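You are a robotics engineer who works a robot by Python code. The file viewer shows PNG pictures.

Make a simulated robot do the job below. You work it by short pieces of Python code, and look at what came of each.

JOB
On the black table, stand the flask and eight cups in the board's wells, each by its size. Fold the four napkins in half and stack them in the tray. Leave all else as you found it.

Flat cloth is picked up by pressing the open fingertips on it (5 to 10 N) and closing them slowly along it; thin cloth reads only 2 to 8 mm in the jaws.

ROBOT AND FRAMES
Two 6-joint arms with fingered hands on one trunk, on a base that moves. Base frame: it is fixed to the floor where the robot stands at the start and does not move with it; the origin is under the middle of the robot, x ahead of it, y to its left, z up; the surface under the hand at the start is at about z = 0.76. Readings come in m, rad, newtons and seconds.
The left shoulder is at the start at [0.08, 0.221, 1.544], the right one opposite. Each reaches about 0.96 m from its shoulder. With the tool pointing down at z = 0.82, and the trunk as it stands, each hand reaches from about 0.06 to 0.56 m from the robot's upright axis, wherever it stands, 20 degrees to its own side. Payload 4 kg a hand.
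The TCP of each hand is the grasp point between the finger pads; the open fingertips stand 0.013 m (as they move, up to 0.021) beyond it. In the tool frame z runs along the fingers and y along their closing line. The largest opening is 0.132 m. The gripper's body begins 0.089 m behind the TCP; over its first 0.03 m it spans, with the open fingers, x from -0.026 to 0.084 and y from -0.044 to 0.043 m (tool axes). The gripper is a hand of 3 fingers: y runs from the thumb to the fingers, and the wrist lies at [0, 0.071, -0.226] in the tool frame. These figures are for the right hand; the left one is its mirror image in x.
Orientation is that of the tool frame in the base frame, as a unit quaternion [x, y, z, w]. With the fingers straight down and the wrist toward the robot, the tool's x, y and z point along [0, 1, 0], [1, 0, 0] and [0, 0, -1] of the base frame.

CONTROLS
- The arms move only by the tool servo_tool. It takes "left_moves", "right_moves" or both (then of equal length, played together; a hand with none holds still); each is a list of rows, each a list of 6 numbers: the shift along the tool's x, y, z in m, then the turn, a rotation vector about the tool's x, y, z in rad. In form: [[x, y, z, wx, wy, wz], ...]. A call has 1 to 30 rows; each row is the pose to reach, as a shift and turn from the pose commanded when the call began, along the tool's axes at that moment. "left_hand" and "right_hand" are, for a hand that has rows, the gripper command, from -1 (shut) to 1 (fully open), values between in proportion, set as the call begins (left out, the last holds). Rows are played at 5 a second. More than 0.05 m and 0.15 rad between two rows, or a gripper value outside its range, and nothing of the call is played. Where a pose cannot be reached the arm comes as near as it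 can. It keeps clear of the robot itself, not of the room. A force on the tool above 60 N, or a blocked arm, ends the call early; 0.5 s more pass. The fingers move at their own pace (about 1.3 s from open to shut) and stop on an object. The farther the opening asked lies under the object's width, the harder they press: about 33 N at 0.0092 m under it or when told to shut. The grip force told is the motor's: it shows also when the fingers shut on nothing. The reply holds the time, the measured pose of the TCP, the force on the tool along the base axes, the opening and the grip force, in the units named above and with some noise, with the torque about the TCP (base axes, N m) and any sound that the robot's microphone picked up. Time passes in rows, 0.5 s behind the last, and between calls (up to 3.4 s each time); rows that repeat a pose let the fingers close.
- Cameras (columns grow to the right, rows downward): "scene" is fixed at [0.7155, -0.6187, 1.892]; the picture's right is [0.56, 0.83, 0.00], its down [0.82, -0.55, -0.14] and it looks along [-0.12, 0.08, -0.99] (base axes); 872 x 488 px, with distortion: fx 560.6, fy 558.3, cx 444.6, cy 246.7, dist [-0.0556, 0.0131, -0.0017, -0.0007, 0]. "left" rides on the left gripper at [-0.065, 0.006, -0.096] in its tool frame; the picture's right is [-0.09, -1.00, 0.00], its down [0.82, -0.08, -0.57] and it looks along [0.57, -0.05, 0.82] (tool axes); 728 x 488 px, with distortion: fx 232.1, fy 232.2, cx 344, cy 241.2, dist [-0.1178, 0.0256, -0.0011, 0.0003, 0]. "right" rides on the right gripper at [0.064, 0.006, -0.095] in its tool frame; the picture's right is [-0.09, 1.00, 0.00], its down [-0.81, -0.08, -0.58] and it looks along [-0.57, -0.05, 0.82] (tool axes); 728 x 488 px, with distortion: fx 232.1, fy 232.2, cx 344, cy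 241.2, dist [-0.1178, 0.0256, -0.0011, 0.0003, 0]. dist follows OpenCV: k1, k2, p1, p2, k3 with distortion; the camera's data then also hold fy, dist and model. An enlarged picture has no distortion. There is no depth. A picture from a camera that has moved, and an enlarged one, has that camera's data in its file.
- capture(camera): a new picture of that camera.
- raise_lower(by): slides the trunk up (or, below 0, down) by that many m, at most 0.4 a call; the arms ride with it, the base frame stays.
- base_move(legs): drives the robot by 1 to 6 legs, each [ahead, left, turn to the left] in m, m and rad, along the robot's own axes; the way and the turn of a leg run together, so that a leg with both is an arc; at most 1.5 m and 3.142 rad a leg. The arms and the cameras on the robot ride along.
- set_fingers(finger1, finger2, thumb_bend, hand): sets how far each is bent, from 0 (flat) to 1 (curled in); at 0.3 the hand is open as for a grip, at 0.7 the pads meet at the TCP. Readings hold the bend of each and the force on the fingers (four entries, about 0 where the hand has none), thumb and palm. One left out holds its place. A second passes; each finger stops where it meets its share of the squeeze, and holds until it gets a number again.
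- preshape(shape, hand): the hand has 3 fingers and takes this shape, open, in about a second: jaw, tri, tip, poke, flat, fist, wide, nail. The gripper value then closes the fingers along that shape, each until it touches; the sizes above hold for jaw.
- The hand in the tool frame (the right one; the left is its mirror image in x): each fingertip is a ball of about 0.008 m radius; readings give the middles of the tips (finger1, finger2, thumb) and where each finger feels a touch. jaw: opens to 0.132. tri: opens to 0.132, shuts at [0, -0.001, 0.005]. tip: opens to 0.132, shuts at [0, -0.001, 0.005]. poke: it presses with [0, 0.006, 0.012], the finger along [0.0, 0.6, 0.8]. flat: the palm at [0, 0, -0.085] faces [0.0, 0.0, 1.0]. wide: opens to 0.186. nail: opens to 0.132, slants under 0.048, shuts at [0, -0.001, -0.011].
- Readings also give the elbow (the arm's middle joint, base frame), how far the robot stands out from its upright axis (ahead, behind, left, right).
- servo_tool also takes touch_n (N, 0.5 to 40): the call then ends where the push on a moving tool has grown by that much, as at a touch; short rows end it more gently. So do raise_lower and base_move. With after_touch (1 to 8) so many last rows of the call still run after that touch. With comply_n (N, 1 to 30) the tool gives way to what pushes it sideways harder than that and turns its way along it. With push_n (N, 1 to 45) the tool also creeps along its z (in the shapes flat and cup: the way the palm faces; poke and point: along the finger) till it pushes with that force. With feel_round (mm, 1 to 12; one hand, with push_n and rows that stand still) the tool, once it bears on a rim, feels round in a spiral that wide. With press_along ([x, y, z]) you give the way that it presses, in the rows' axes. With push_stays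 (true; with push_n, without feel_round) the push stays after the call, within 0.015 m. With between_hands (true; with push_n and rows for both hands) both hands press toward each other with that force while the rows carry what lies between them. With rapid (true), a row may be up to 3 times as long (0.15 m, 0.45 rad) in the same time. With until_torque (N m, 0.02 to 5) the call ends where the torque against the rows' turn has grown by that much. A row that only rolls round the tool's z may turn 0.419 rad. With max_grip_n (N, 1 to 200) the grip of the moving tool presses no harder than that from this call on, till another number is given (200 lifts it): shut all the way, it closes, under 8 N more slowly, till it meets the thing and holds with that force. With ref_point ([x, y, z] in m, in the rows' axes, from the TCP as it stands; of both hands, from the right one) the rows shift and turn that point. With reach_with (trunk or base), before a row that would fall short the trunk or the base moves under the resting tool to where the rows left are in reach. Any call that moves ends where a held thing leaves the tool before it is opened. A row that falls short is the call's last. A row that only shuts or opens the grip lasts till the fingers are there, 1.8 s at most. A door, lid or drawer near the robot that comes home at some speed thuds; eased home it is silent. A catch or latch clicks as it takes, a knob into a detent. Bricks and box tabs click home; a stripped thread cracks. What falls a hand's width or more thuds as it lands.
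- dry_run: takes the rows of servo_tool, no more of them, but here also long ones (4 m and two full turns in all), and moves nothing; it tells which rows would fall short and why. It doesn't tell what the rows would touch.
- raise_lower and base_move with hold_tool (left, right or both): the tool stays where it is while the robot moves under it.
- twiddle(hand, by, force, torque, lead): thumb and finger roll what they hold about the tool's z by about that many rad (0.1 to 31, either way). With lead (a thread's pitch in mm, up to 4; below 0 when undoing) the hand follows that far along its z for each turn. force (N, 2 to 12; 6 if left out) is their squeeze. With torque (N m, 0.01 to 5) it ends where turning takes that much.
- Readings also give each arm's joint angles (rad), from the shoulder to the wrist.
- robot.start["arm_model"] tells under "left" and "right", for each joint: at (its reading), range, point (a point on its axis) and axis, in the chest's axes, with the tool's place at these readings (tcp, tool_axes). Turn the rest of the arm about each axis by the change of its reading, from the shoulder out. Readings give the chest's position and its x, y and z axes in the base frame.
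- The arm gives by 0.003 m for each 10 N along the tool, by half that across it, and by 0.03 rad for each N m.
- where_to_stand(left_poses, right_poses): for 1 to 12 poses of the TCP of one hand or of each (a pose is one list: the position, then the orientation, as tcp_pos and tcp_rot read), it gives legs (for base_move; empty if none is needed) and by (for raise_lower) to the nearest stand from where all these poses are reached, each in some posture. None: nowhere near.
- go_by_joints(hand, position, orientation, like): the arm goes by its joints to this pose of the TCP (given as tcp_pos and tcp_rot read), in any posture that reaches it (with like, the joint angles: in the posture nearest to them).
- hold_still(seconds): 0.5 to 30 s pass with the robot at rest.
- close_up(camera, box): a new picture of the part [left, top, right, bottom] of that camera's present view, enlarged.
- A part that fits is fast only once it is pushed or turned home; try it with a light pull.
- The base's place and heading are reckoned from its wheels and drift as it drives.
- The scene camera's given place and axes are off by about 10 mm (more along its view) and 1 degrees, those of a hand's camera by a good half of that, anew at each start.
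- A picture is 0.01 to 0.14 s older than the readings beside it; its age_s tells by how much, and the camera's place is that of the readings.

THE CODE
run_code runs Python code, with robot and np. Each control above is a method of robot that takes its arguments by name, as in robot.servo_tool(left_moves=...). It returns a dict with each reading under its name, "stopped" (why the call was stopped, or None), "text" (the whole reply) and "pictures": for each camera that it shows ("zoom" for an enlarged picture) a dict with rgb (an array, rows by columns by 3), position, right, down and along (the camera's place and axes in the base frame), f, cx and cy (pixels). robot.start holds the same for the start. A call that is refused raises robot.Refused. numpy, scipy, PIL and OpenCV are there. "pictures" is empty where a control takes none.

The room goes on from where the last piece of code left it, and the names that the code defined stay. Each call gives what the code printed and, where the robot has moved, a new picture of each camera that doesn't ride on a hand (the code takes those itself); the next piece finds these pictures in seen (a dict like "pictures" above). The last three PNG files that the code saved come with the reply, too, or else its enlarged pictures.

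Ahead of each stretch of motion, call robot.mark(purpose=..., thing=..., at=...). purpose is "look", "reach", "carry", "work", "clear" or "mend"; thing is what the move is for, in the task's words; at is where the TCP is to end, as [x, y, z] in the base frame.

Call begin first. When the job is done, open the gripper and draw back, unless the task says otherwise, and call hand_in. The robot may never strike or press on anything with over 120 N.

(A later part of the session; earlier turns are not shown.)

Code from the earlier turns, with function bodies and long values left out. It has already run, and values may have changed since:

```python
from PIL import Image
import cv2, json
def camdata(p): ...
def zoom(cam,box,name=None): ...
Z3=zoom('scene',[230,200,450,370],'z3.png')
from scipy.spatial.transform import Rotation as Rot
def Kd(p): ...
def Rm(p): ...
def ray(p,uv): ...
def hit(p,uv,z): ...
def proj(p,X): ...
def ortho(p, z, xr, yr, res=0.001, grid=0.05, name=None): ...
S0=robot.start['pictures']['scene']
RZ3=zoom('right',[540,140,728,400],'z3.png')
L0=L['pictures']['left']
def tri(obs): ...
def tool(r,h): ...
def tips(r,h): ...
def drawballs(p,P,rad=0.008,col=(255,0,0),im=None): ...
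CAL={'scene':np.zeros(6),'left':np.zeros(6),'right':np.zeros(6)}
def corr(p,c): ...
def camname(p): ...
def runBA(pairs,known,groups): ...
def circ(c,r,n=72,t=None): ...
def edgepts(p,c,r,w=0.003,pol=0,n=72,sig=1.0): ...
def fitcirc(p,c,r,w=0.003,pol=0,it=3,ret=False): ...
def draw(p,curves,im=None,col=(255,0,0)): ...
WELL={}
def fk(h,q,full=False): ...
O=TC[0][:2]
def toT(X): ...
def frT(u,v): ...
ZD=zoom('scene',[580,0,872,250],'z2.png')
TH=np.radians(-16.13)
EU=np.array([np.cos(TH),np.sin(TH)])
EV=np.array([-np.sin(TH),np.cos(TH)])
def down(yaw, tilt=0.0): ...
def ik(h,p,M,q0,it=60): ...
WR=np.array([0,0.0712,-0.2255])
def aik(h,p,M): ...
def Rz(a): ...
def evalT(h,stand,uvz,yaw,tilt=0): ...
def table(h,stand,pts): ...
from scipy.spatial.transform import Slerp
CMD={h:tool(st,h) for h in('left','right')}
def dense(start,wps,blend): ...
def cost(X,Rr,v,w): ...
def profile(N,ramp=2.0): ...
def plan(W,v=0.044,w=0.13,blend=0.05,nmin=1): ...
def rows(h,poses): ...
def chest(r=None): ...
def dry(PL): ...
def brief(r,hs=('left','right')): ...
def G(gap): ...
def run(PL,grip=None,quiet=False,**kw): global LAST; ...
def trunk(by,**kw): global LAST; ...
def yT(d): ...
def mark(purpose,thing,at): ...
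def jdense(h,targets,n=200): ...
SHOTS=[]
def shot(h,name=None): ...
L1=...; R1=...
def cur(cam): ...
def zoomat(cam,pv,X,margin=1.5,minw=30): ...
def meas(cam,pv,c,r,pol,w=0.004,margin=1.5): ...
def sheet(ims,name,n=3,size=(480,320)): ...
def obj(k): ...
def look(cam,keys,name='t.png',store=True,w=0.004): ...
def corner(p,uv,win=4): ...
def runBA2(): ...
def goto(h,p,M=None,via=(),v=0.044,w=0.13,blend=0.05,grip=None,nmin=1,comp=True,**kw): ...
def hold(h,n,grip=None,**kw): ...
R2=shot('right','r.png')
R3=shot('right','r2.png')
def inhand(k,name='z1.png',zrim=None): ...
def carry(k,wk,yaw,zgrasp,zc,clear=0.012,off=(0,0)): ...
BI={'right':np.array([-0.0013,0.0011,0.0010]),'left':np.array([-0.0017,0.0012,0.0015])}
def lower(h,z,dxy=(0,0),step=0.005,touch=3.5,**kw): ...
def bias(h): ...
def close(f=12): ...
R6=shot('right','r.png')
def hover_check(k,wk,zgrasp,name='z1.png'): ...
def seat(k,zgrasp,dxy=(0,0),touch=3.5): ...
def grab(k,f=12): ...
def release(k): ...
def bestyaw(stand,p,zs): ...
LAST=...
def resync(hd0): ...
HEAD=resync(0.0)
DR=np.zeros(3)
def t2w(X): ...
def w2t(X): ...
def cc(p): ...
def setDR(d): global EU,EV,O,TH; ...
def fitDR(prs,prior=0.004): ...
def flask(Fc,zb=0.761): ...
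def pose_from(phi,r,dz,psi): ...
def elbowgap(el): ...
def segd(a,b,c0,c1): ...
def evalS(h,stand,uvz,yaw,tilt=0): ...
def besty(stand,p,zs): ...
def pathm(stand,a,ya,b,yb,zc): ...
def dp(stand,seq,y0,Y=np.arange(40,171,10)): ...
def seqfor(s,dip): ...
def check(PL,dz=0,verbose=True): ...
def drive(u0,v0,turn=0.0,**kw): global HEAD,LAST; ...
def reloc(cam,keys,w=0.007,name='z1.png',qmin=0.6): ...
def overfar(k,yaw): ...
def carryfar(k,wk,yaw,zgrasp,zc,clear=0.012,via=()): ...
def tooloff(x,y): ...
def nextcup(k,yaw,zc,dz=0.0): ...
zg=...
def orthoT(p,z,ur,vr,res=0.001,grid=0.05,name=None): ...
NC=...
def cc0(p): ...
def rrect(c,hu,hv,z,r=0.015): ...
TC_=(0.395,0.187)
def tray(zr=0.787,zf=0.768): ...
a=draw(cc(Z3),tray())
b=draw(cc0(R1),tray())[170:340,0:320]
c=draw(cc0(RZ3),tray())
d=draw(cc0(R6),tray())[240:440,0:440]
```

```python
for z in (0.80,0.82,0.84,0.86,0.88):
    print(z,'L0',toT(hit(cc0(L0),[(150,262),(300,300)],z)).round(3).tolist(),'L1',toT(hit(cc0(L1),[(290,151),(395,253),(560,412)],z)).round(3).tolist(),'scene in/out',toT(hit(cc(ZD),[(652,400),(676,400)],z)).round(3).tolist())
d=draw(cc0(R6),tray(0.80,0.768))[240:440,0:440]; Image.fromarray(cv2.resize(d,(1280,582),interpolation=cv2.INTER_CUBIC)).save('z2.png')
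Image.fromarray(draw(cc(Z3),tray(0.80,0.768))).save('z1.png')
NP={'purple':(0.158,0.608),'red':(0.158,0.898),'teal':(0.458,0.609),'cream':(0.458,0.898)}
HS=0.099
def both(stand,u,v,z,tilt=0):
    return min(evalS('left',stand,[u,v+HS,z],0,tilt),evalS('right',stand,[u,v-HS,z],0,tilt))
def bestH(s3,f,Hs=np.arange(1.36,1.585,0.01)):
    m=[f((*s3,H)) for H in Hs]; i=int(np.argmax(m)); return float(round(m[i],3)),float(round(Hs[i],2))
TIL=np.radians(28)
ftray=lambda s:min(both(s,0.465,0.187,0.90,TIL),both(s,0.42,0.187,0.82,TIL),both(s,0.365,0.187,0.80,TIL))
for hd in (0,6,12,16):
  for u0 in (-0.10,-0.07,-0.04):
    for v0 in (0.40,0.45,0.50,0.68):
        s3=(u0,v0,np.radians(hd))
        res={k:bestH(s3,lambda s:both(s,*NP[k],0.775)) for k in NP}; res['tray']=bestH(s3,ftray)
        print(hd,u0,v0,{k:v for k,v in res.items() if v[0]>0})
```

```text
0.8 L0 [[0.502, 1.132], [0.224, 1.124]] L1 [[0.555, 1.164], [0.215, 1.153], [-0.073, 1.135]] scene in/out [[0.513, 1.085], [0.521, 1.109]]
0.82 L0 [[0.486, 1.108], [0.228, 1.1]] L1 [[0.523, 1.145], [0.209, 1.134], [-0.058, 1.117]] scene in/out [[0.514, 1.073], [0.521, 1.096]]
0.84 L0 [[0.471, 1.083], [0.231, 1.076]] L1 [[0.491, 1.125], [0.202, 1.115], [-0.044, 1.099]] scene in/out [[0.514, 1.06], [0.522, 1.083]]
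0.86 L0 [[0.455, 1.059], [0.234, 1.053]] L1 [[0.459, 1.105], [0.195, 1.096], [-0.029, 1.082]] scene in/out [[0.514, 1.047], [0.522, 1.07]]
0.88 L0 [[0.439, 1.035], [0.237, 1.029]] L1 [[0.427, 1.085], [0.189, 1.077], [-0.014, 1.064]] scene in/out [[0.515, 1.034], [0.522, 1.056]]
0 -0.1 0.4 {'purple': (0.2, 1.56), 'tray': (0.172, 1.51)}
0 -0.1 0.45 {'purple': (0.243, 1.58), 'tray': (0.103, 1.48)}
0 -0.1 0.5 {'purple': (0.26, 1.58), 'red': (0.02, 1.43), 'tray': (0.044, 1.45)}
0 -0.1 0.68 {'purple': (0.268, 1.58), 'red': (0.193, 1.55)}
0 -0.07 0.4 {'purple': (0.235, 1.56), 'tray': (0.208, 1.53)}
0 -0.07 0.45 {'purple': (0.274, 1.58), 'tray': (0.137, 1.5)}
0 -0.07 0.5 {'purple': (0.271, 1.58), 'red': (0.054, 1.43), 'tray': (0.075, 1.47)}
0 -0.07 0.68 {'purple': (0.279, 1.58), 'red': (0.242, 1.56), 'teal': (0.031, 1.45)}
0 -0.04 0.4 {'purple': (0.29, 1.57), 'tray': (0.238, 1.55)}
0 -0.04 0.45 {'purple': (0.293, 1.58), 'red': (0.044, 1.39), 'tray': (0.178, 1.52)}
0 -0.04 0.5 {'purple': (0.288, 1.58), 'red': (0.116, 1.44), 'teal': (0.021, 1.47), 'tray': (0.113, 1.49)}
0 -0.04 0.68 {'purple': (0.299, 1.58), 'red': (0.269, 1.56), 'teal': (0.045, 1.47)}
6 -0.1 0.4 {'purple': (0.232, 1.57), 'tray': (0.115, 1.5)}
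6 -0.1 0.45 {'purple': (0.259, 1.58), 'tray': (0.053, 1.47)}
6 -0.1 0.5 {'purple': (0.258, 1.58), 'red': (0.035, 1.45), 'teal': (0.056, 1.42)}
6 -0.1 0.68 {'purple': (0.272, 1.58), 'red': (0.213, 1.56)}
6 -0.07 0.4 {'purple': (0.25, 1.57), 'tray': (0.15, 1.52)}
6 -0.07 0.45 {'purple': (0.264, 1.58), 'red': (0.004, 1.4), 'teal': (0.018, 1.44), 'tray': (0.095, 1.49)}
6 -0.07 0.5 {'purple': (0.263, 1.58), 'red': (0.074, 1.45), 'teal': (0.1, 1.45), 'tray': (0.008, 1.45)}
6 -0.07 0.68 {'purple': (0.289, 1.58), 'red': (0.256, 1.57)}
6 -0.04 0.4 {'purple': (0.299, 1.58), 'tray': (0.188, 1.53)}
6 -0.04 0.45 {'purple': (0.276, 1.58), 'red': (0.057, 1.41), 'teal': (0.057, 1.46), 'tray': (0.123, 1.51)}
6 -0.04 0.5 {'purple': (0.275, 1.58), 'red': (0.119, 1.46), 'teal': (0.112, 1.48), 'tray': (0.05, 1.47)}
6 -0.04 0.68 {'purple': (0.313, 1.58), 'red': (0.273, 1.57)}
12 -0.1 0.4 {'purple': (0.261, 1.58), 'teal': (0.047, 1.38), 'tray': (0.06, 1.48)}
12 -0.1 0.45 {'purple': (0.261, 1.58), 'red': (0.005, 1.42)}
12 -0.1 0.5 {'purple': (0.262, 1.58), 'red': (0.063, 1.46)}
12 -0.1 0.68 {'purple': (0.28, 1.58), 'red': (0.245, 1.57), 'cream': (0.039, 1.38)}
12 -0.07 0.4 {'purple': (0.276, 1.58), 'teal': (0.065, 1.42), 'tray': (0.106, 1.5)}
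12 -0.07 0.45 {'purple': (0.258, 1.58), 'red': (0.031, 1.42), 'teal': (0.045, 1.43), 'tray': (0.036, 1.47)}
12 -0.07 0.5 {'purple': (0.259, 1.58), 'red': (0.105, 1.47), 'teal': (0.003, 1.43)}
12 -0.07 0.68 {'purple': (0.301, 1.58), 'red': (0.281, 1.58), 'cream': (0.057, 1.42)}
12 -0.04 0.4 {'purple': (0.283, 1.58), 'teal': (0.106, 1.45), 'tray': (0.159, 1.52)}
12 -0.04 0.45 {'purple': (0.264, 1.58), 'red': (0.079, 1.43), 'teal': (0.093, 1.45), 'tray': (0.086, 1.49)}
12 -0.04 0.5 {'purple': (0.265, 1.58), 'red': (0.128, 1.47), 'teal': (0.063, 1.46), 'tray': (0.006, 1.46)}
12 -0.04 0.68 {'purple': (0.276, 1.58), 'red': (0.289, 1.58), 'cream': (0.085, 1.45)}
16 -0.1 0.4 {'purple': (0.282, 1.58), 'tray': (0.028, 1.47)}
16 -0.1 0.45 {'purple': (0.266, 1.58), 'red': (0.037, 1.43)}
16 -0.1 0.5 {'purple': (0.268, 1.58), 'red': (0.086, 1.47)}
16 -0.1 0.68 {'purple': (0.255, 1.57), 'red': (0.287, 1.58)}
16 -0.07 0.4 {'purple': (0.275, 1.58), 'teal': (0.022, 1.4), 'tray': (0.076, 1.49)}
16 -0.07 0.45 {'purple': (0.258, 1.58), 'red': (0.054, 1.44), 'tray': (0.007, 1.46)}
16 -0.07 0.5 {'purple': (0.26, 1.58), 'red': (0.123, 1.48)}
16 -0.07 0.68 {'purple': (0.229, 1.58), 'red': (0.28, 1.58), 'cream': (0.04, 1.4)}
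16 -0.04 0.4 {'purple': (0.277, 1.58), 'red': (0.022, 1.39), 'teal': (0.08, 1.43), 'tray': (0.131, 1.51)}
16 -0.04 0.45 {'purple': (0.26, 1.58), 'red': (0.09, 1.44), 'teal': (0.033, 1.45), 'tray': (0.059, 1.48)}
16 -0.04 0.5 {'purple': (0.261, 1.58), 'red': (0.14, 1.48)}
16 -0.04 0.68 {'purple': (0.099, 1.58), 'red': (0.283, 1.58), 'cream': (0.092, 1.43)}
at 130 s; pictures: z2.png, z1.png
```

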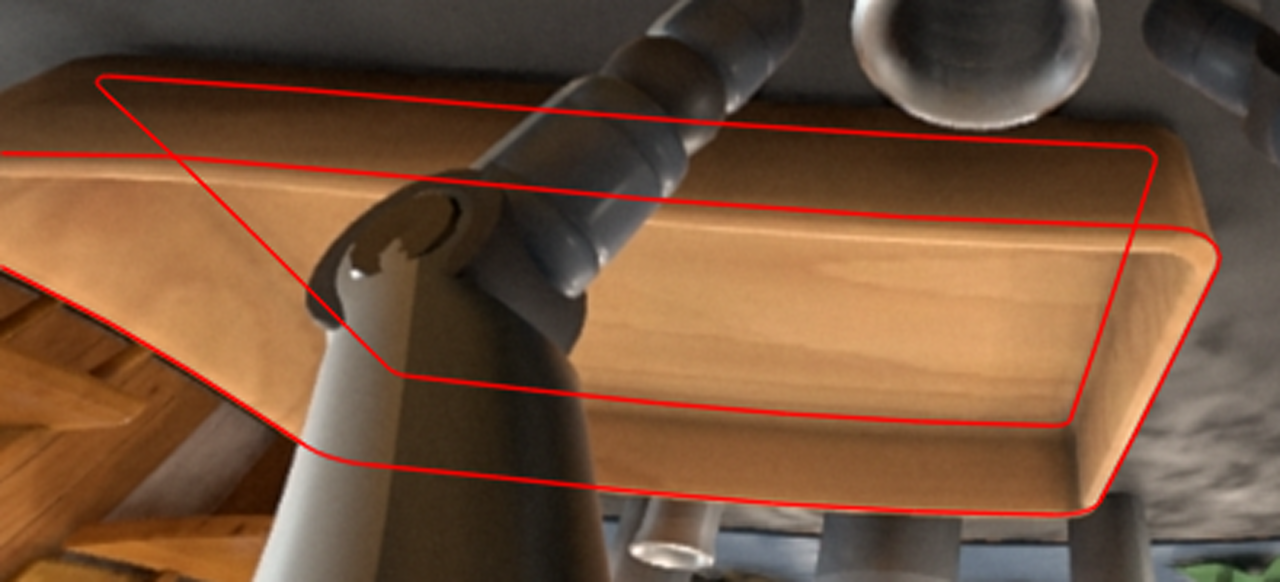

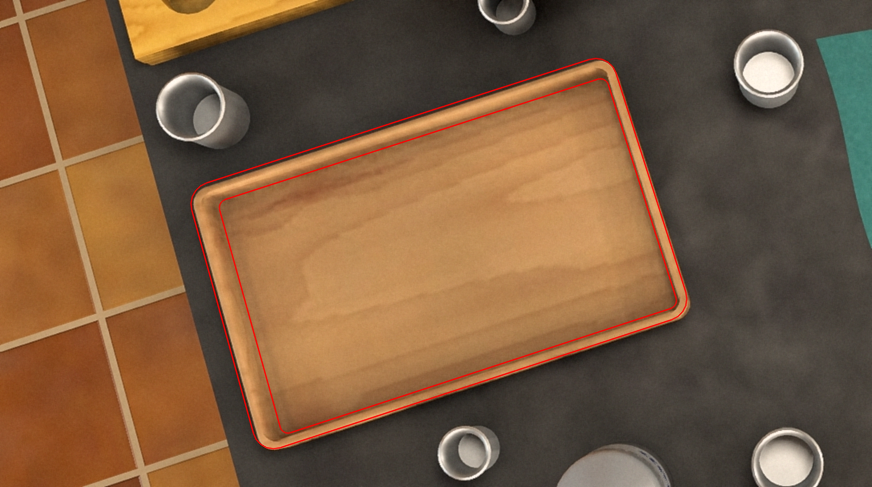

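```python
def P3(u,v,z): return np.array([*frT(u,v),z])
def pq(p,M): return [*map(float,p),*map(float,Rot.from_matrix(M).as_quat())]
def wts(lp,rp):
    r=robot.where_to_stand(left_poses=lp,right_poses=rp); 
    out=r['text']
    if r.get('legs'):
        x=np.array(LAST['chest position'][:2]); h=HEAD
        for a,l,t in r['legs']:
            x=x+Rz(h+t/2)[:2,:2]@[a,l]; h+=t
        out+=' -> axis %s hd %.1f'%(toT(x),np.degrees(h-TH))
    return out
M0_=down(yT(0))
for k,(u,v) in NP.items():
    print(k,wts([pq(P3(u,v+HS,0.775),M0_)],[pq(P3(u,v-HS,0.775),M0_)]))
for hs in (0.09,0.095,0.099,0.105,0.11):
    PL={'left':[(P3(0.2,0.85,0.9),down(yT(0),0.5)),(P3(0.2,0.608+hs,0.76),M0_)],'right':[(P3(0.25,0.4,0.9),down(yT(20),0.3)),(P3(0.2,0.608-hs,0.76),M0_)]}
    print(hs,dry(PL).split('fingertips')[0])
```

```text
purple legs: [[0.15, 0.0, 0.0]]
by: 0.0 -> axis [-0.0003  0.6534] hd 16.4
red legs: [[0.15, 0.0, 0.0]]
by: 0.0 -> axis [-0.0003  0.6534] hd 16.4
teal legs: None
by: None
cream legs: None
by: None
0.09 left hand would fall short: row 2 (row 2: joint 5 at its end (1 is at the shoulder); short by 0.164 m and 0.401 rad; another posture of the arm reaches the last pose; with reach_with the robot looks for a place from which the rows are in reach)
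right hand would fall short: row 1, 2 (row 1: joint 5 at its end (1 is at the shoulder); short by 0.066 m and 0.209 rad; the last pose is in reach with the trunk moved by 0.05 m; with reach_with the robot looks for a place from which the rows are in reach)
left 
0.095 left hand would fall short: row 2 (row 2: joint 5 at its end (1 is at the shoulder); short by 0.161 m and 0.401 rad; another posture of the arm reaches the last pose; with reach_with the robot looks for a place from which the rows are in reach)
right hand would fall short: row 1, 2 (row 1: joint 5 at its end (1 is at the shoulder); short by 0.066 m and 0.209 rad; the last pose is in reach with the trunk moved by 0.05 m; with reach_with the robot looks for a place from which the rows are in reach)
left 
0.099 left hand would fall short: row 2 (row 2: joint 5 at its end (1 is at the shoulder); short by 0.159 m and 0.401 rad; another posture of the arm reaches the last pose; with reach_with the robot looks for a place from which the rows are in reach)
right hand would fall short: row 1, 2 (row 1: joint 5 at its end (1 is at the shoulder); short by 0.066 m and 0.209 rad; the last pose is in reach with the trunk moved by 0.05 m; with reach_with the robot looks for a place from which the rows are in reach)
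left 
0.105 left hand would fall short: row 2 (row 2: joint 5 at its end (1 is at the shoulder); short by 0.158 m and 0.419 rad; another posture of the arm reaches the last pose; with reach_with the robot looks for a place from which the rows are in reach)
right hand would fall short: row 1, 2 (row 1: joint 5 at its end (1 is at the shoulder); short by 0.066 m and 0.209 rad; the last pose is in reach with the trunk moved by 0.05 m; with reach_with the robot looks for a place from which the rows are in reach)
left 
0.11 left hand would fall short: row 2 (row 2: joint 5 at its end (1 is at the shoulder); short by 0.155 m and 0.419 rad; another posture of the arm reaches the last pose; with reach_with the robot looks for a place from which the rows are in reach)
right hand would fall short: row 1, 2 (row 1: joint 5 at its end (1 is at the shoulder); short by 0.066 m and 0.209 rad; the last pose is in reach with the trunk moved by 0.05 m; with reach_with the robot looks for a place from which the rows are in reach)
left
at 130 s; pictures: scene
```

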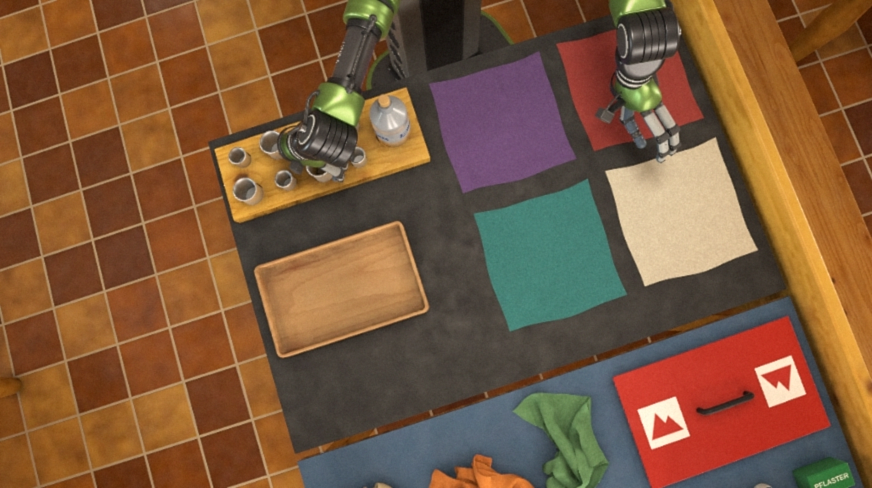

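```python
for hs in (0.08,0.09,0.095,0.099,0.105,0.11):
    PL={'left':[(P3(0.3,0.85,0.75),down(yT(10),0.8)),(P3(0.2,0.85,0.66),M0_),(P3(0.2,0.70+hs,0.66),M0_)],'right':[(P3(0.2,0.3,0.66),down(yT(40))),(P3(0.2,0.5,0.66),M0_),(P3(0.2,0.70-hs,0.66),M0_)]}
    print(hs,dry(PL).split('left fingertips')[0])
```

```text
0.08 every row is in reach

0.09 every row is in reach

0.095 every row is in reach

0.099 every row is in reach

0.105 every row is in reach

0.11 every row is in reach
at 130 s; pictures: scene
```

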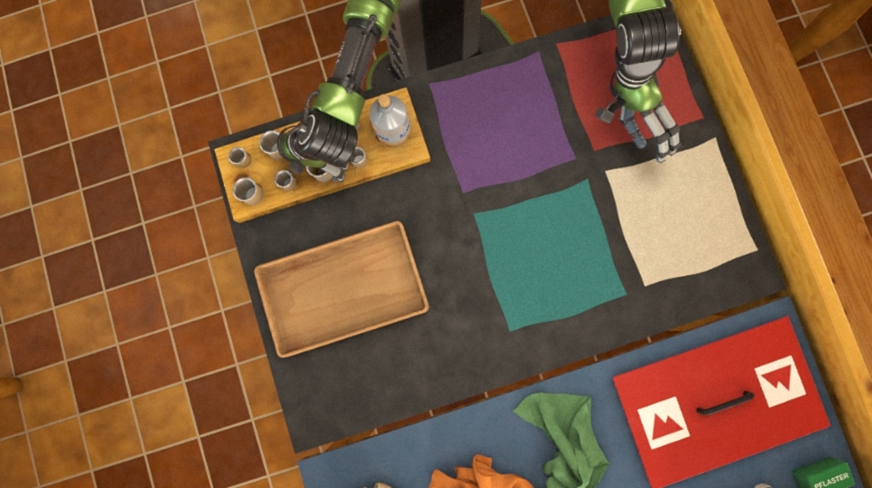

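```python
L2_=shot('left','l.png')
ax=toT(LAST['chest position']); s3=(ax[0],ax[1],HEAD-TH)
for k in ('red','purple'):
    print(k,[(round(H,2),float(round(evalS('left',(*s3,H),[NP[k][0],NP[k][1]+HS,0.775],0),2)),float(round(evalS('right',(*s3,H),[NP[k][0],NP[k][1]-HS,0.775],0),2))) for H in (1.47,1.49,1.51,1.53,1.55,1.57)])
z=zoom('left',[330,0,728,270],'z1.png')
```

```text
red [(1.47, -0.03, 0.27), (1.49, 0.03, 0.33), (1.51, 0.1, 0.35), (1.53, 0.17, 0.23), (1.55, 0.25, 0.11), (1.57, 0.23, -1.0)]
purple [(1.47, -0.04, -0.04), (1.49, 0.02, 0.02), (1.51, 0.09, 0.08), (1.53, 0.16, 0.14), (1.55, 0.24, 0.2), (1.57, 0.25, 0.26)]
at 130 s; pictures: l.png, z1.png
```

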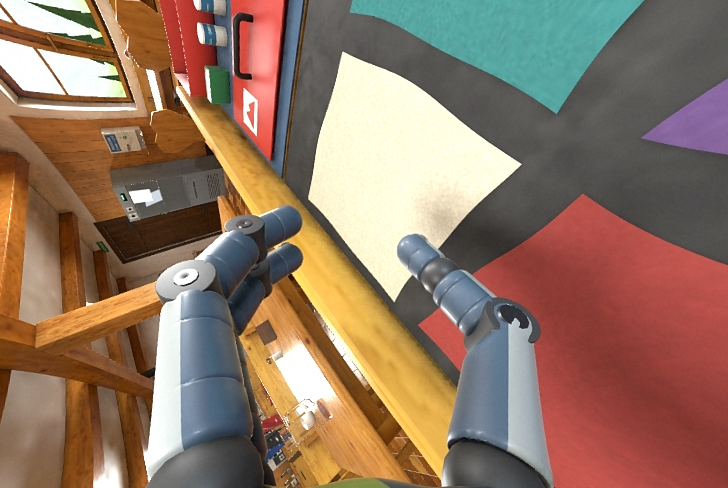

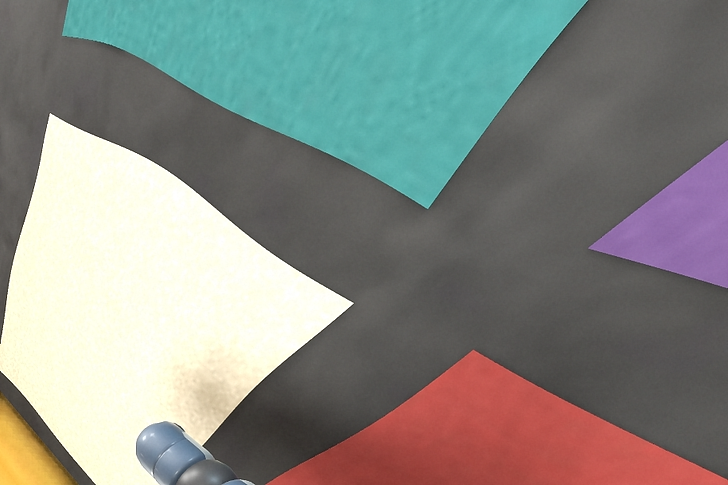

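```python
def caps(h,p,M,el):
    s=1 if h=='right' else -1; w=p+M@WR
    return [(p,p+M@[0,0,-0.09],0.03),(p+M@[0,0.01,-0.1],w,0.055),(p+M@[s*0.066,0.006,-0.1],p+M@[s*0.04,0.006,-0.13],0.02),(w,el,0.06)]
def capd(a,b):
    t=np.linspace(0,1,10)[:,None]; A=a[0]+(a[1]-a[0])*t; B=b[0]+(b[1]-b[0])*t
    return np.linalg.norm(A[:,None]-B[None],axis=2).min()-a[2]-b[2]
def hands_clear(PL,dz=0):
    cp,Cx=chest(); cp=cp+[0,0,dz]; n=max(len(v) for v in PL.values()); out=[]; fl=[]; zmin=9; vmax=0
    fk_=(np.array([*WELL['big'][:2],0.8]),np.array([*WELL['big'][:2],0.92]),0.036)
    for i in range(n):
        C={}
        for h in('left','right'):
            p,M=PL[h][i] if h in PL else CMD[h]; a=aik(h,Cx.T@(p-cp),Cx.T@M)
            if a is None: continue
            C[h]=caps(h,p,M,Cx@a[1]+cp)
            knu=[(p+M@[0,y,-0.045],p+M@[0,y*0.7,0.004],0.022) for y in (-0.058,0.055)]
            fl.append(min(capd(c,fk_) for c in C[h]+knu)); zmin=min(zmin,p[2]); vmax=max(vmax,toT(p)[1])
        if len(C)==2: out.append(min(capd(a,b) for a in C['left'] for b in C['right']))
    print('hand-hand %.3f  hand-flask %.3f  zmin %.3f vmax %.3f'%(min(out),min(fl),zmin,vmax)); return min(out)>0.015 and min(fl)>0.015
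def MT(yaw=0,tilt=0.7): return down(yT(yaw),np.radians(tilt))
save=dict(CMD); saveL=LAST
dzT=0.065
CMD={h:(save[h][0]+[0,0,dzT],save[h][1]) for h in save}; LAST=dict(saveL); LAST['chest position']=list(np.array(saveL['chest position'])+[0,0,dzT])
u,v=NP['red']
def toRed():
    WRt=[(P3(0.28,0.27,0.885),MT(50,5)),(P3(0.29,0.52,0.83),MT(25,18)),(P3(u,v-HS,0.805),MT())]
    WL=jdense('left',[(P3(u,v+HS,0.805),MT())])
    return plan({'right':WRt,'left':WL},blend=0.10)
PL=toRed()
_dry=dry; dry=lambda PL:''
check(PL); hands_clear(PL); dry=_dry
print(np.array([[*toT(PL['left'][i][0]),PL['left'][i][0][2],*toT(PL['right'][i][0]),PL['right'][i][0][2]] for i in range(len(PL['left']))]))
CMD=save; LAST=saveL
```

```text
right rows 18 margins [1.02 0.83 0.72 2.17 0.14 1.5 ] dmax 0.671 dq 0.20 elbowgap 0.028 flask 0.096
left rows 18 margins [1.42 1.11 0.76 2.6  0.09 2.57] dmax 0.637 dq 0.05 elbowgap 0.120 flask 0.392
hand-hand 0.026  hand-flask 0.060  zmin 0.805 vmax 0.997
[[0.3442 0.8236 0.9841 0.1686 0.2272 0.8883]
 [0.341  0.8363 0.9721 0.2015 0.2398 0.8873]
 [0.3363 0.8511 0.9581 0.2393 0.2568 0.8857]
 [0.3305 0.8656 0.9443 0.2685 0.2854 0.8809]
 [0.3235 0.8798 0.9307 0.2816 0.3237 0.8731]
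 [0.3153 0.8936 0.9174 0.2838 0.3642 0.8643]
 [0.3059 0.907  0.9043 0.2854 0.4048 0.8553]
 [0.2953 0.9198 0.8916 0.2864 0.4454 0.8466]
 [0.2837 0.932  0.8794 0.2836 0.486  0.8388]
 [0.2708 0.9435 0.8675 0.2766 0.5264 0.8321]
 [0.2569 0.9542 0.8563 0.2653 0.566  0.8266]
 [0.242  0.9641 0.8456 0.25   0.6044 0.8225]
 [0.2266 0.9727 0.8359 0.2324 0.6418 0.8191]
 [0.2107 0.9802 0.8271 0.2147 0.6792 0.8157]
 [0.1944 0.9866 0.8193 0.197  0.7167 0.8124]
 [0.1779 0.9919 0.8123 0.1792 0.7541 0.809 ]
 [0.1638 0.9955 0.8071 0.1642 0.7859 0.8062]
 [0.158  0.997  0.805  0.158  0.799  0.805 ]]
at 130 s; pictures: none, as the robot has not moved
```

```python
mark('clear','large cup',CMD['right'][0]+[0,0,0.065])
trunk(0.065)
PL=toRed()
if check(PL) and hands_clear(PL):
    mark('reach','red napkin',P3(u,v-HS,0.776))
    run(PL,grip={'left':G(0.06),'right':G(0.06)})
    La=shot('left'); Ra=shot('right')
    Image.fromarray(np.hstack([La['rgb'],Ra['rgb']])).save('z1.png')
    print(LAST['left_fingertips'],LAST['right_fingertips'])
```

```text
t=130.9 stop=None chest z 1.534
 left p=[ 0.6537 -0.1484  0.9906] err(mm)=[-2.   1.3  1.1] rot=[-0.002  0.002 -0.002] F=[-0.3, -0.7, -0.6] gap=0.0498 grip=0.0
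 right p=[ 0.3051 -0.6681  0.888 ] err(mm)=[-1.5  1.3 -1.1] rot=[-0.004 -0.003 -0.003] F=[-0.2, 0.5, -1.1] gap=0.0599 grip=0.1
right rows 18 margins [1.02 0.83 0.72 2.17 0.14 1.5 ] dmax 0.671 dq 0.20 elbowgap 0.028 flask 0.097
left rows 18 margins [1.42 1.11 0.76 2.6  0.09 2.57] dmax 0.637 dq 0.05 elbowgap 0.120 flask 0.392
hand-hand 0.026  hand-flask 0.060  zmin 0.805 vmax 0.997
t=135.7 stop=None chest z 1.534
 right p=[ 0.4691 -0.115   0.8047] err(mm)=[-1.2  1.  -0.3] rot=[-0.002  0.003  0.003] F=[-0.5, -0.8, -1.7] gap=0.0598 grip=0.1
 left p=[0.5242 0.0745 0.8059] err(mm)=[-1.3  0.4  0.9] rot=[-0.004 -0.001  0.002] F=[0.6, 0.2, 0.3] gap=0.0592 grip=0.1
  >> left joints allow a turn about the tool's z of: [2.443, -3.491] | right joints allow a turn about the tool's z of: [1.745, -4.189]
[[-0.0121, 0.038, 0.0054], [0.0118, 0.037, 0.0049], [-0.0005, -0.0386, 0.0042]] [[0.0123, 0.0378, 0.006], [-0.0125, 0.0375, 0.0056], [-0.0005, -0.0386, 0.0036]]
at 136 s; pictures: scene, z1.png
```

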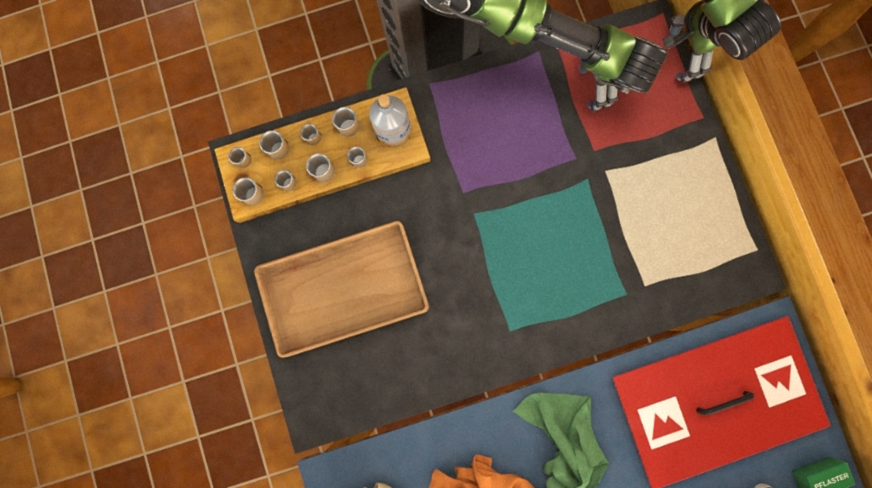

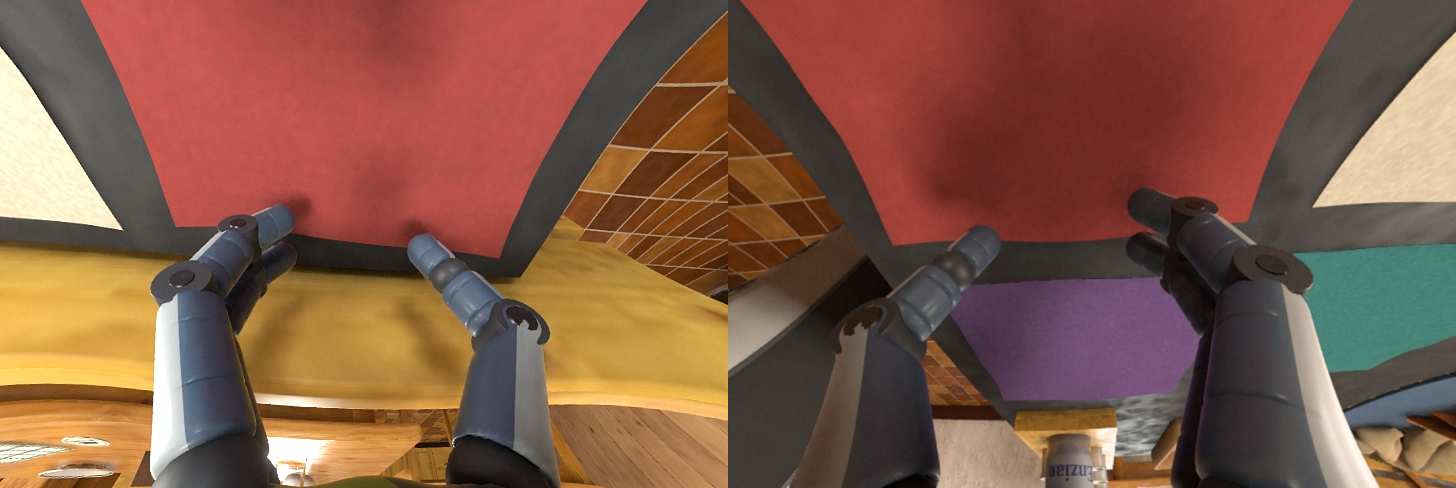

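```python
ZN=0.7635
def cornersT(p,uvs,z=ZN): return toT(hit(cc(p),[corner(p,uv,3) for uv in uvs],z))
cl=cornersT(La,[(175,226),(500,258)]); cr=cornersT(Ra,[(892-728,245),(1248-728,221)])
print(cl,cl.mean(0),toT(tool(LAST,'left')[0])); print(cr,cr.mean(0),toT(tool(LAST,'right')[0]))
a=orthoT(cc(La),ZN,(0.0,0.32),(0.86,1.08),res=0.0005); b=orthoT(cc(Ra),ZN,(0.0,0.32),(0.72,0.94),res=0.0005)
Image.fromarray(np.hstack([a,b])).save('o.png')
```

```text
[[0.2845 1.0215]
 [0.0333 1.0285]] [0.1589 1.025 ] [0.1566 0.997 ]
[[0.0292 0.7785]
 [0.2794 0.772 ]] [0.1543 0.7753] [0.1565 0.7997]
at 136 s; pictures: o.png
```

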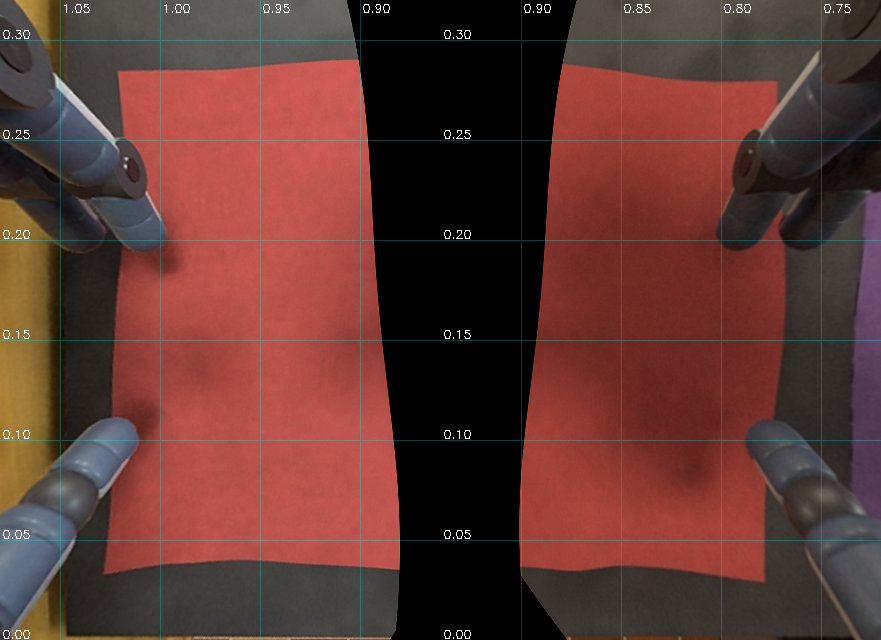

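```python
BI['left']=np.array([-0.0013,0.0005,0.0008]); BI['right']=np.array([-0.0012,0.001,-0.0002])
def line2(T,n,M=None):
    PL={}
    for h in T:
        p0,M0=CMD[h]; p1=np.array(T[h])-BI[h]
        PL[h]=[(p0+(p1-p0)*(i+1)/n,M0 if M is None else M) for i in range(n)]
    return PL
def touchdown(Lp,Rp,z0=0.783,z1=0.772):
    A=line2({'left':P3(*Lp,z0),'right':P3(*Rp,z0)},max(2,int(np.ceil((CMD['left'][0][2]-z0)/0.005))),MT())
    n=int(round((z0-z1)/0.003))
    for h in A: A[h]=A[h]+[(A[h][-1][0]-[0,0,0.003*(i+1)],MT()) for i in range(n)]
    if not check(A): raise Exception('bad')
    r=run(A,touch_n=3.5)
    for h in A:
        if r['stopped']: CMD[h]=(np.array([*A[h][-1][0][:2],tool(r,h)[0][2]]),MT())
    return r
def press(n,grip=None,f=7,**kw):
    keep=dict(CMD)
    r=run({h:[CMD[h]]*n for h in('left','right')},grip=None if grip is None else {'left':grip,'right':grip},push_n=f,**kw)
    for h in keep: CMD[h]=(np.array([*keep[h][0][:2],tool(r,h)[0][2]]),keep[h][1])
    for h in keep: print(h,r[h+'_fingertips'],r[h+'_finger forces'])
    return r
def shots(name='z1.png'):
    a=shot('left'); b=shot('right'); Image.fromarray(np.hstack([a['rgb'],b['rgb']])).save(name); return a,b
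Fz0={h:LAST[h+'_wrist_force'][2] for h in CMD}
mark('reach','red napkin',P3(0.1555,0.797,0.776))
r=touchdown((0.1595,0.995),(0.1555,0.797))
mark('work','red napkin',P3(0.1555,0.797,0.775))
r=press(4)
shots();
```

```text
left rows 9 margins [1.76 1.25 0.97 2.6  0.1  2.61] dmax 0.665 dq 0.03 elbowgap 0.176 flask 0.479
right rows 9 margins [1.15 1.41 0.73 2.29 0.39 2.09] dmax 0.693 dq 0.03 elbowgap 0.168 flask 0.201
t=138.1 stop=stopped in row 9 (right hand): the force on the tool changed by as much as was asked; the commanded pose now lies on the row's line, as far along as the tool got chest z 1.534
 left p=[0.5265 0.0723 0.7756] err(mm)=[0. 0. 0.] rot=[-0.004  0.001  0.002] F=[0.0, -0.5, 0.4] gap=0.0595 grip=0.1
 right p=[ 0.468  -0.1162  0.7749] err(mm)=[0. 0. 0.] rot=[-0.001  0.001  0.003] F=[-0.2, -0.5, 0.4] gap=0.0601 grip=0.1
  >> left joints allow a turn about the tool's z of: [2.618, -3.491] | right joints allow a turn about the tool's z of: [1.92, -4.189] | stopped in row 9 (right hand): the force on the tool changed by as much as was asked; the commanded pose now lies on the row's line, as far along as the tool got
t=139.4 stop=None chest z 1.534
 left p=[0.526  0.0717 0.7748] err(mm)=[0. 0. 0.] rot=[-0.002  0.005  0.002] F=[0.1, -0.2, 9.0] gap=0.0595 grip=0.2
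 right p=[ 0.4678 -0.1166  0.7746] err(mm)=[0. 0. 0.] rot=[0.001 0.002 0.006] F=[-1.4, -0.9, 8.5] gap=0.0602 grip=0.0
  >> left joints allow a turn about the tool's z of: [2.618, -3.491] | right joints allow a turn about the tool's z of: [1.92, -4.189]
left [[-0.0121, 0.038, 0.0054], [0.0118, 0.037, 0.0049], [-0.0005, -0.0386, 0.0042]] [0.0, 0.0, 0.0, 0.0, 0.0, 0.0]
right [[0.0118, 0.0382, 0.005], [-0.0125, 0.0375, 0.0056], [-0.0005, -0.0386, 0.0036]] [0.1, 0.1, 0.0, 0.0, 3.0, 0.0]
at 139 s; pictures: scene, z1.png
```

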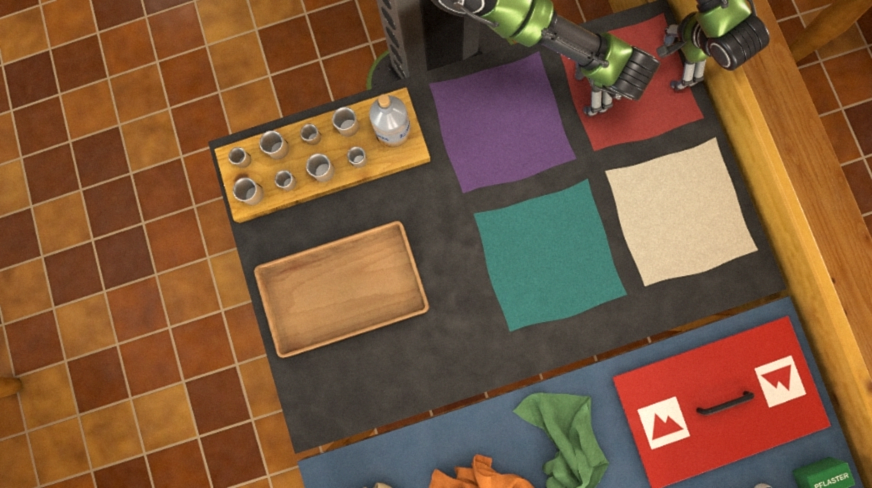

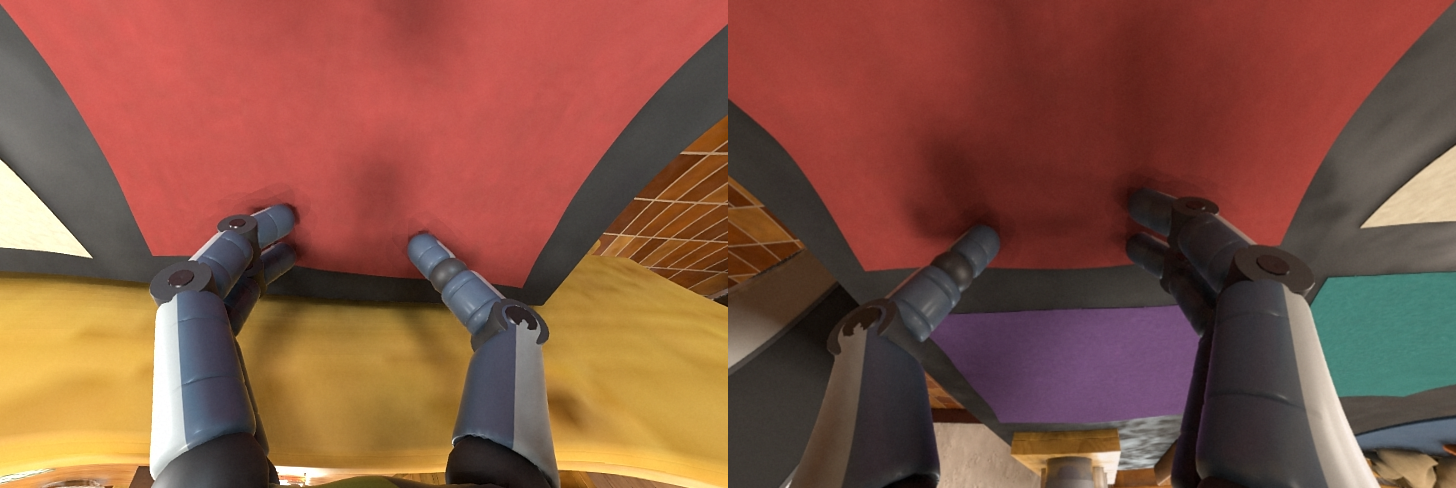

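```python
print(LAST['left_torque'],LAST['right_torque'])
r=press(12,grip=-1,max_grip_n=7)
print(LAST['left_torque'],LAST['right_torque'])
shots();
```

```text
[0.09, 0.27, -0.02] [-0.01, -0.09, 0.03]
t=142.9 stop=stopped in row 12 (left hand): the held thing left the tool; the commanded pose is now the measured one chest z 1.534
 left p=[0.5267 0.0713 0.7748] err(mm)=[0. 0. 0.] rot=[-0.004  0.009  0.002] F=[0.1, -0.1, 1.9] gap=0.0256 grip=0.0
 right p=[ 0.4665 -0.1164  0.7751] err(mm)=[0. 0. 0.] rot=[0.001 0.012 0.003] F=[-0.1, -0.2, 0.2] gap=0.0210 grip=0.0
  >> left joints allow a turn about the tool's z of: [2.618, -3.491] | right joints allow a turn about the tool's z of: [1.92, -4.189] | stopped in row 12 (left hand): the held thing left the tool; the commanded pose is now the measured one
left [[-0.0119, 0.0033, 0.0051], [0.012, 0.0182, 0.0046], [-0.0001, -0.0307, 0.0045]] [0.1, 0.1, 0.1, 0.0, 0.0, 0.0]
right [[0.0126, 0.0293, 0.0055], [-0.0124, 0.0249, 0.0054], [0.0002, -0.0105, 0.0032]] [0.0, 0.0, 0.0, 0.0, 0.0, 0.0]
[0.01, -0.06, -0.01] [0.06, 0.0, -0.01]
at 143 s; pictures: scene, z1.png
```

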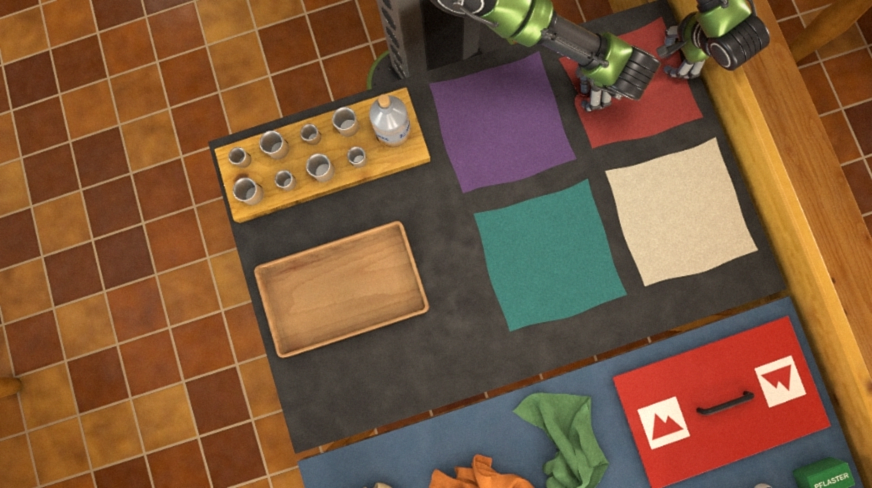

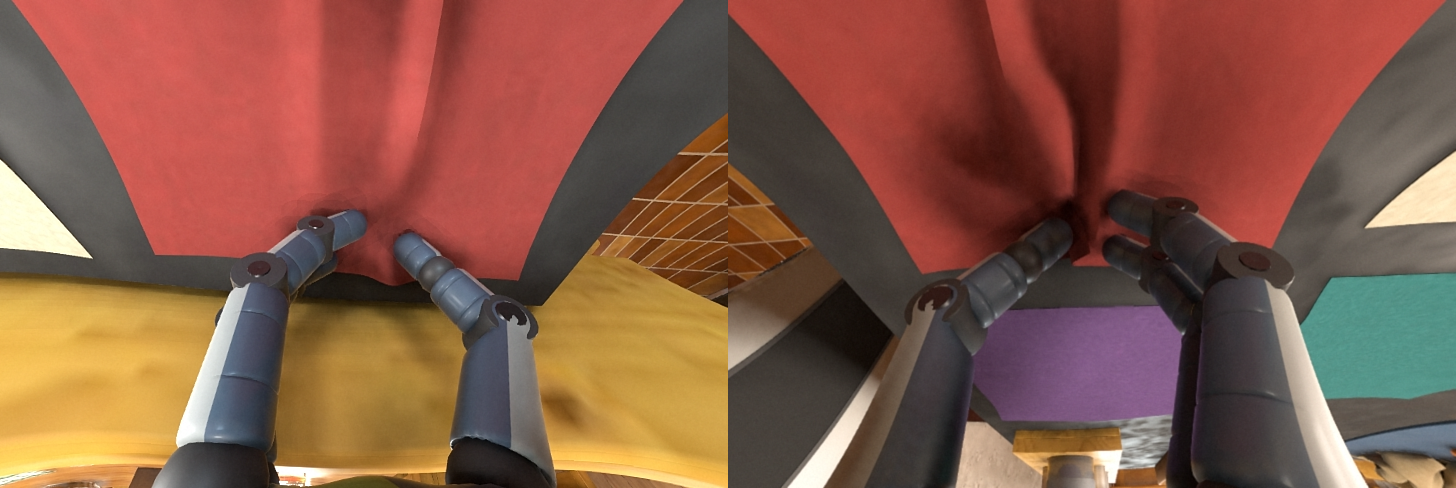

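```python
for h in CMD:
    p,M=tool(LAST,h); CMD[h]=(p-BI[h]*[1,1,0],M)
La,Ra=SHOTS[-2:]
cl=cornersT(La,[(157,253),(519,279)]); cr=cornersT(Ra,[(921-728,273),(1272-728,247)])
for h,c in (('left',cl),('right',cr)): print(h,c.round(4).tolist(),c.mean(0),'tcp',toT(tool(LAST,h)[0]),'tips',toT(tips(LAST,h)).round(4).tolist())
a=orthoT(cc(La),ZN,(0.0,0.32),(0.86,1.08),res=0.0005); b=orthoT(cc(Ra),ZN,(0.0,0.32),(0.72,0.94),res=0.0005)
Image.fromarray(np.hstack([a,b])).save('o.png')
a=zoom('left',[260,140,480,310]); b=zoom('right',[260,140,480,310]); Image.fromarray(np.hstack([a['rgb'],b['rgb']])).save('z2.png')
```

```text
left [[0.2823, 1.0201], [0.0401, 1.0217]] [0.1612 1.0209] tcp [0.1599 0.9946] tips [[0.1632, 0.9827], [0.1781, 1.0066], [0.1292, 0.9945]]
right [[0.0636, 0.7719], [0.2717, 0.7704]] [0.1677 0.7712] tcp [0.1544 0.7976] tips [[0.1837, 0.8103], [0.1794, 0.7853], [0.1439, 0.7978]]
at 143 s; pictures: o.png, z2.png
```

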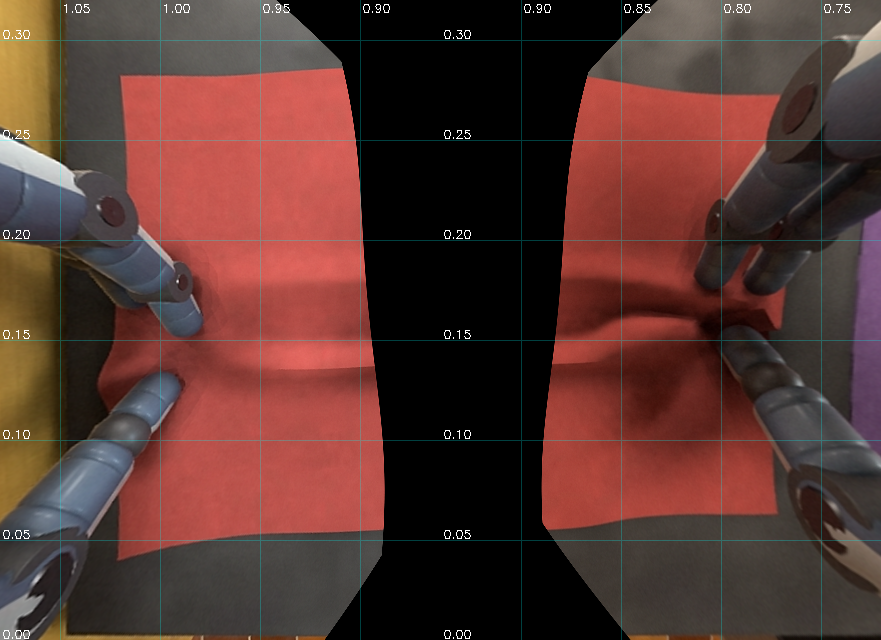

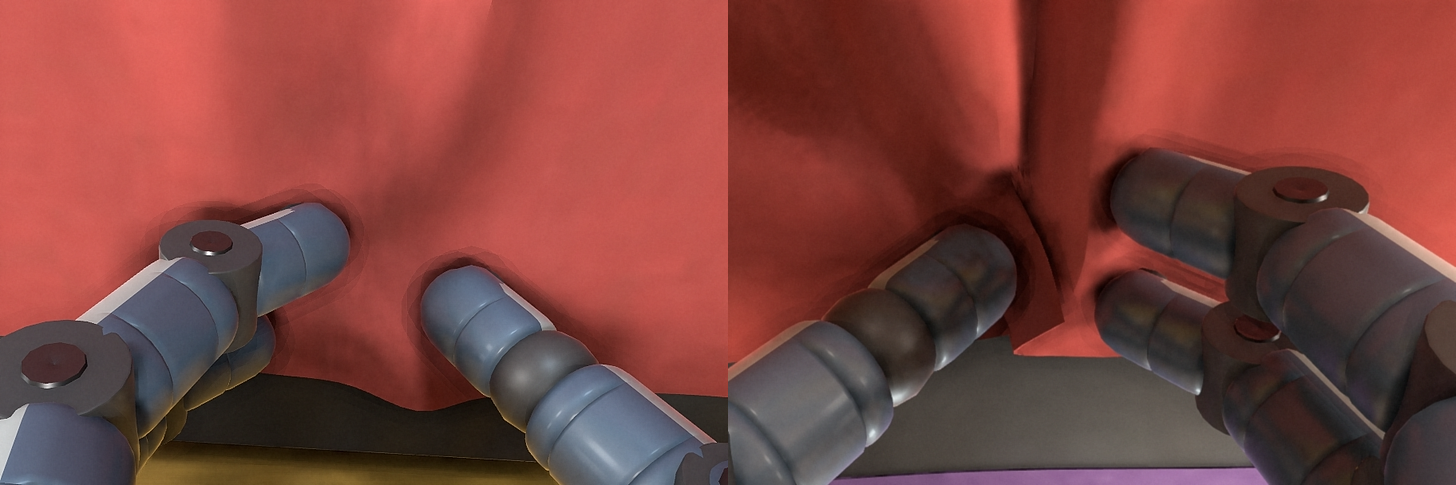

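```python
TILT={'left':0.0,'right':0.45}
def MH(h): return MT(0,TILT[h])
def line2(T,n):
    PL={}
    for h in T:
        p0,M0=CMD[h]; p1=np.array(T[h])-BI[h]; sl=Slerp([0,1],Rot.from_matrix([M0,MH(h)]))
        PL[h]=[(p0+(p1-p0)*(i+1)/n,sl((i+1)/n).as_matrix()) for i in range(n)]
    return PL
mark('mend','red napkin',P3(0.1675,0.797,0.775))
run(line2({'left':P3(0.160,0.995,0.781),'right':P3(0.1545,0.797,0.781)},1))
run(line2({'left':P3(0.1625,0.993,0.781),'right':P3(0.1675,0.797,0.781)},3),grip={'left':G(0.054),'right':G(0.033)},max_grip_n=25)
T0={h:(np.array(LAST[h+'_wrist_force']),np.array(LAST[h+'_torque'])) for h in CMD}; print(T0)
La,Ra=shots()
for h in CMD: print(h,'tips',toT(tips(LAST,h)).round(4).tolist())
a=orthoT(cc(La),ZN,(0.0,0.32),(0.86,1.08),res=0.0005); b=orthoT(cc(Ra),ZN,(0.0,0.32),(0.72,0.94),res=0.0005)
Image.fromarray(np.hstack([a,b])).save('o.png')
```

```text
t=144.6 stop=stopped in row 1 (right hand): the held thing left the tool; the commanded pose is now the measured one chest z 1.534
 left p=[0.5251 0.0724 0.7794] err(mm)=[0. 0. 0.] rot=[ 0.003 -0.     0.003] F=[-0.2, 0.0, 0.3] gap=0.0135 grip=6.5
 right p=[ 0.4663 -0.1165  0.7819] err(mm)=[0. 0. 0.] rot=[ 0.002 -0.005  0.003] F=[0.0, -0.4, 0.2] gap=0.0035 grip=0.1
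  >> left joints allow a turn about the tool's z of: [2.618, -3.491] | right joints allow a turn about the tool's z of: [1.92, -4.189] | stopped in row 1 (right hand): the held thing left the tool; the commanded pose is now the measured one
t=146.0 stop=None chest z 1.534
 left p=[0.5297 0.0684 0.7801] err(mm)=[-0.3 -0.1 -0.1] rot=[ 0.006 -0.001  0.002] F=[-0.3, -0.4, 0.2] gap=0.0532 grip=0.1
 right p=[ 0.4803 -0.1218  0.7814] err(mm)=[ 0.2 -0.2  0.2] rot=[ 0.002 -0.005  0.003] F=[-0.2, -0.3, -0.1] gap=0.0337 grip=0.1
  >> left joints allow a turn about the tool's z of: [2.618, -3.491] | right joints allow a turn about the tool's z of: [1.92, -4.189]
{'left': (array([-0.3, -0.4,  0.2]), array([ 0.05, -0.06, -0.02])), 'right': (array([-0.2, -0.3, -0.1]), array([ 0.04, -0.04, -0.01]))}
left tips [[0.1991, 0.9807], [0.1983, 1.005], [0.1275, 0.9929]]
right tips [[0.1941, 0.8084], [0.1941, 0.7841], [0.1426, 0.7959]]
at 146 s; pictures: scene, z1.png, o.png
```

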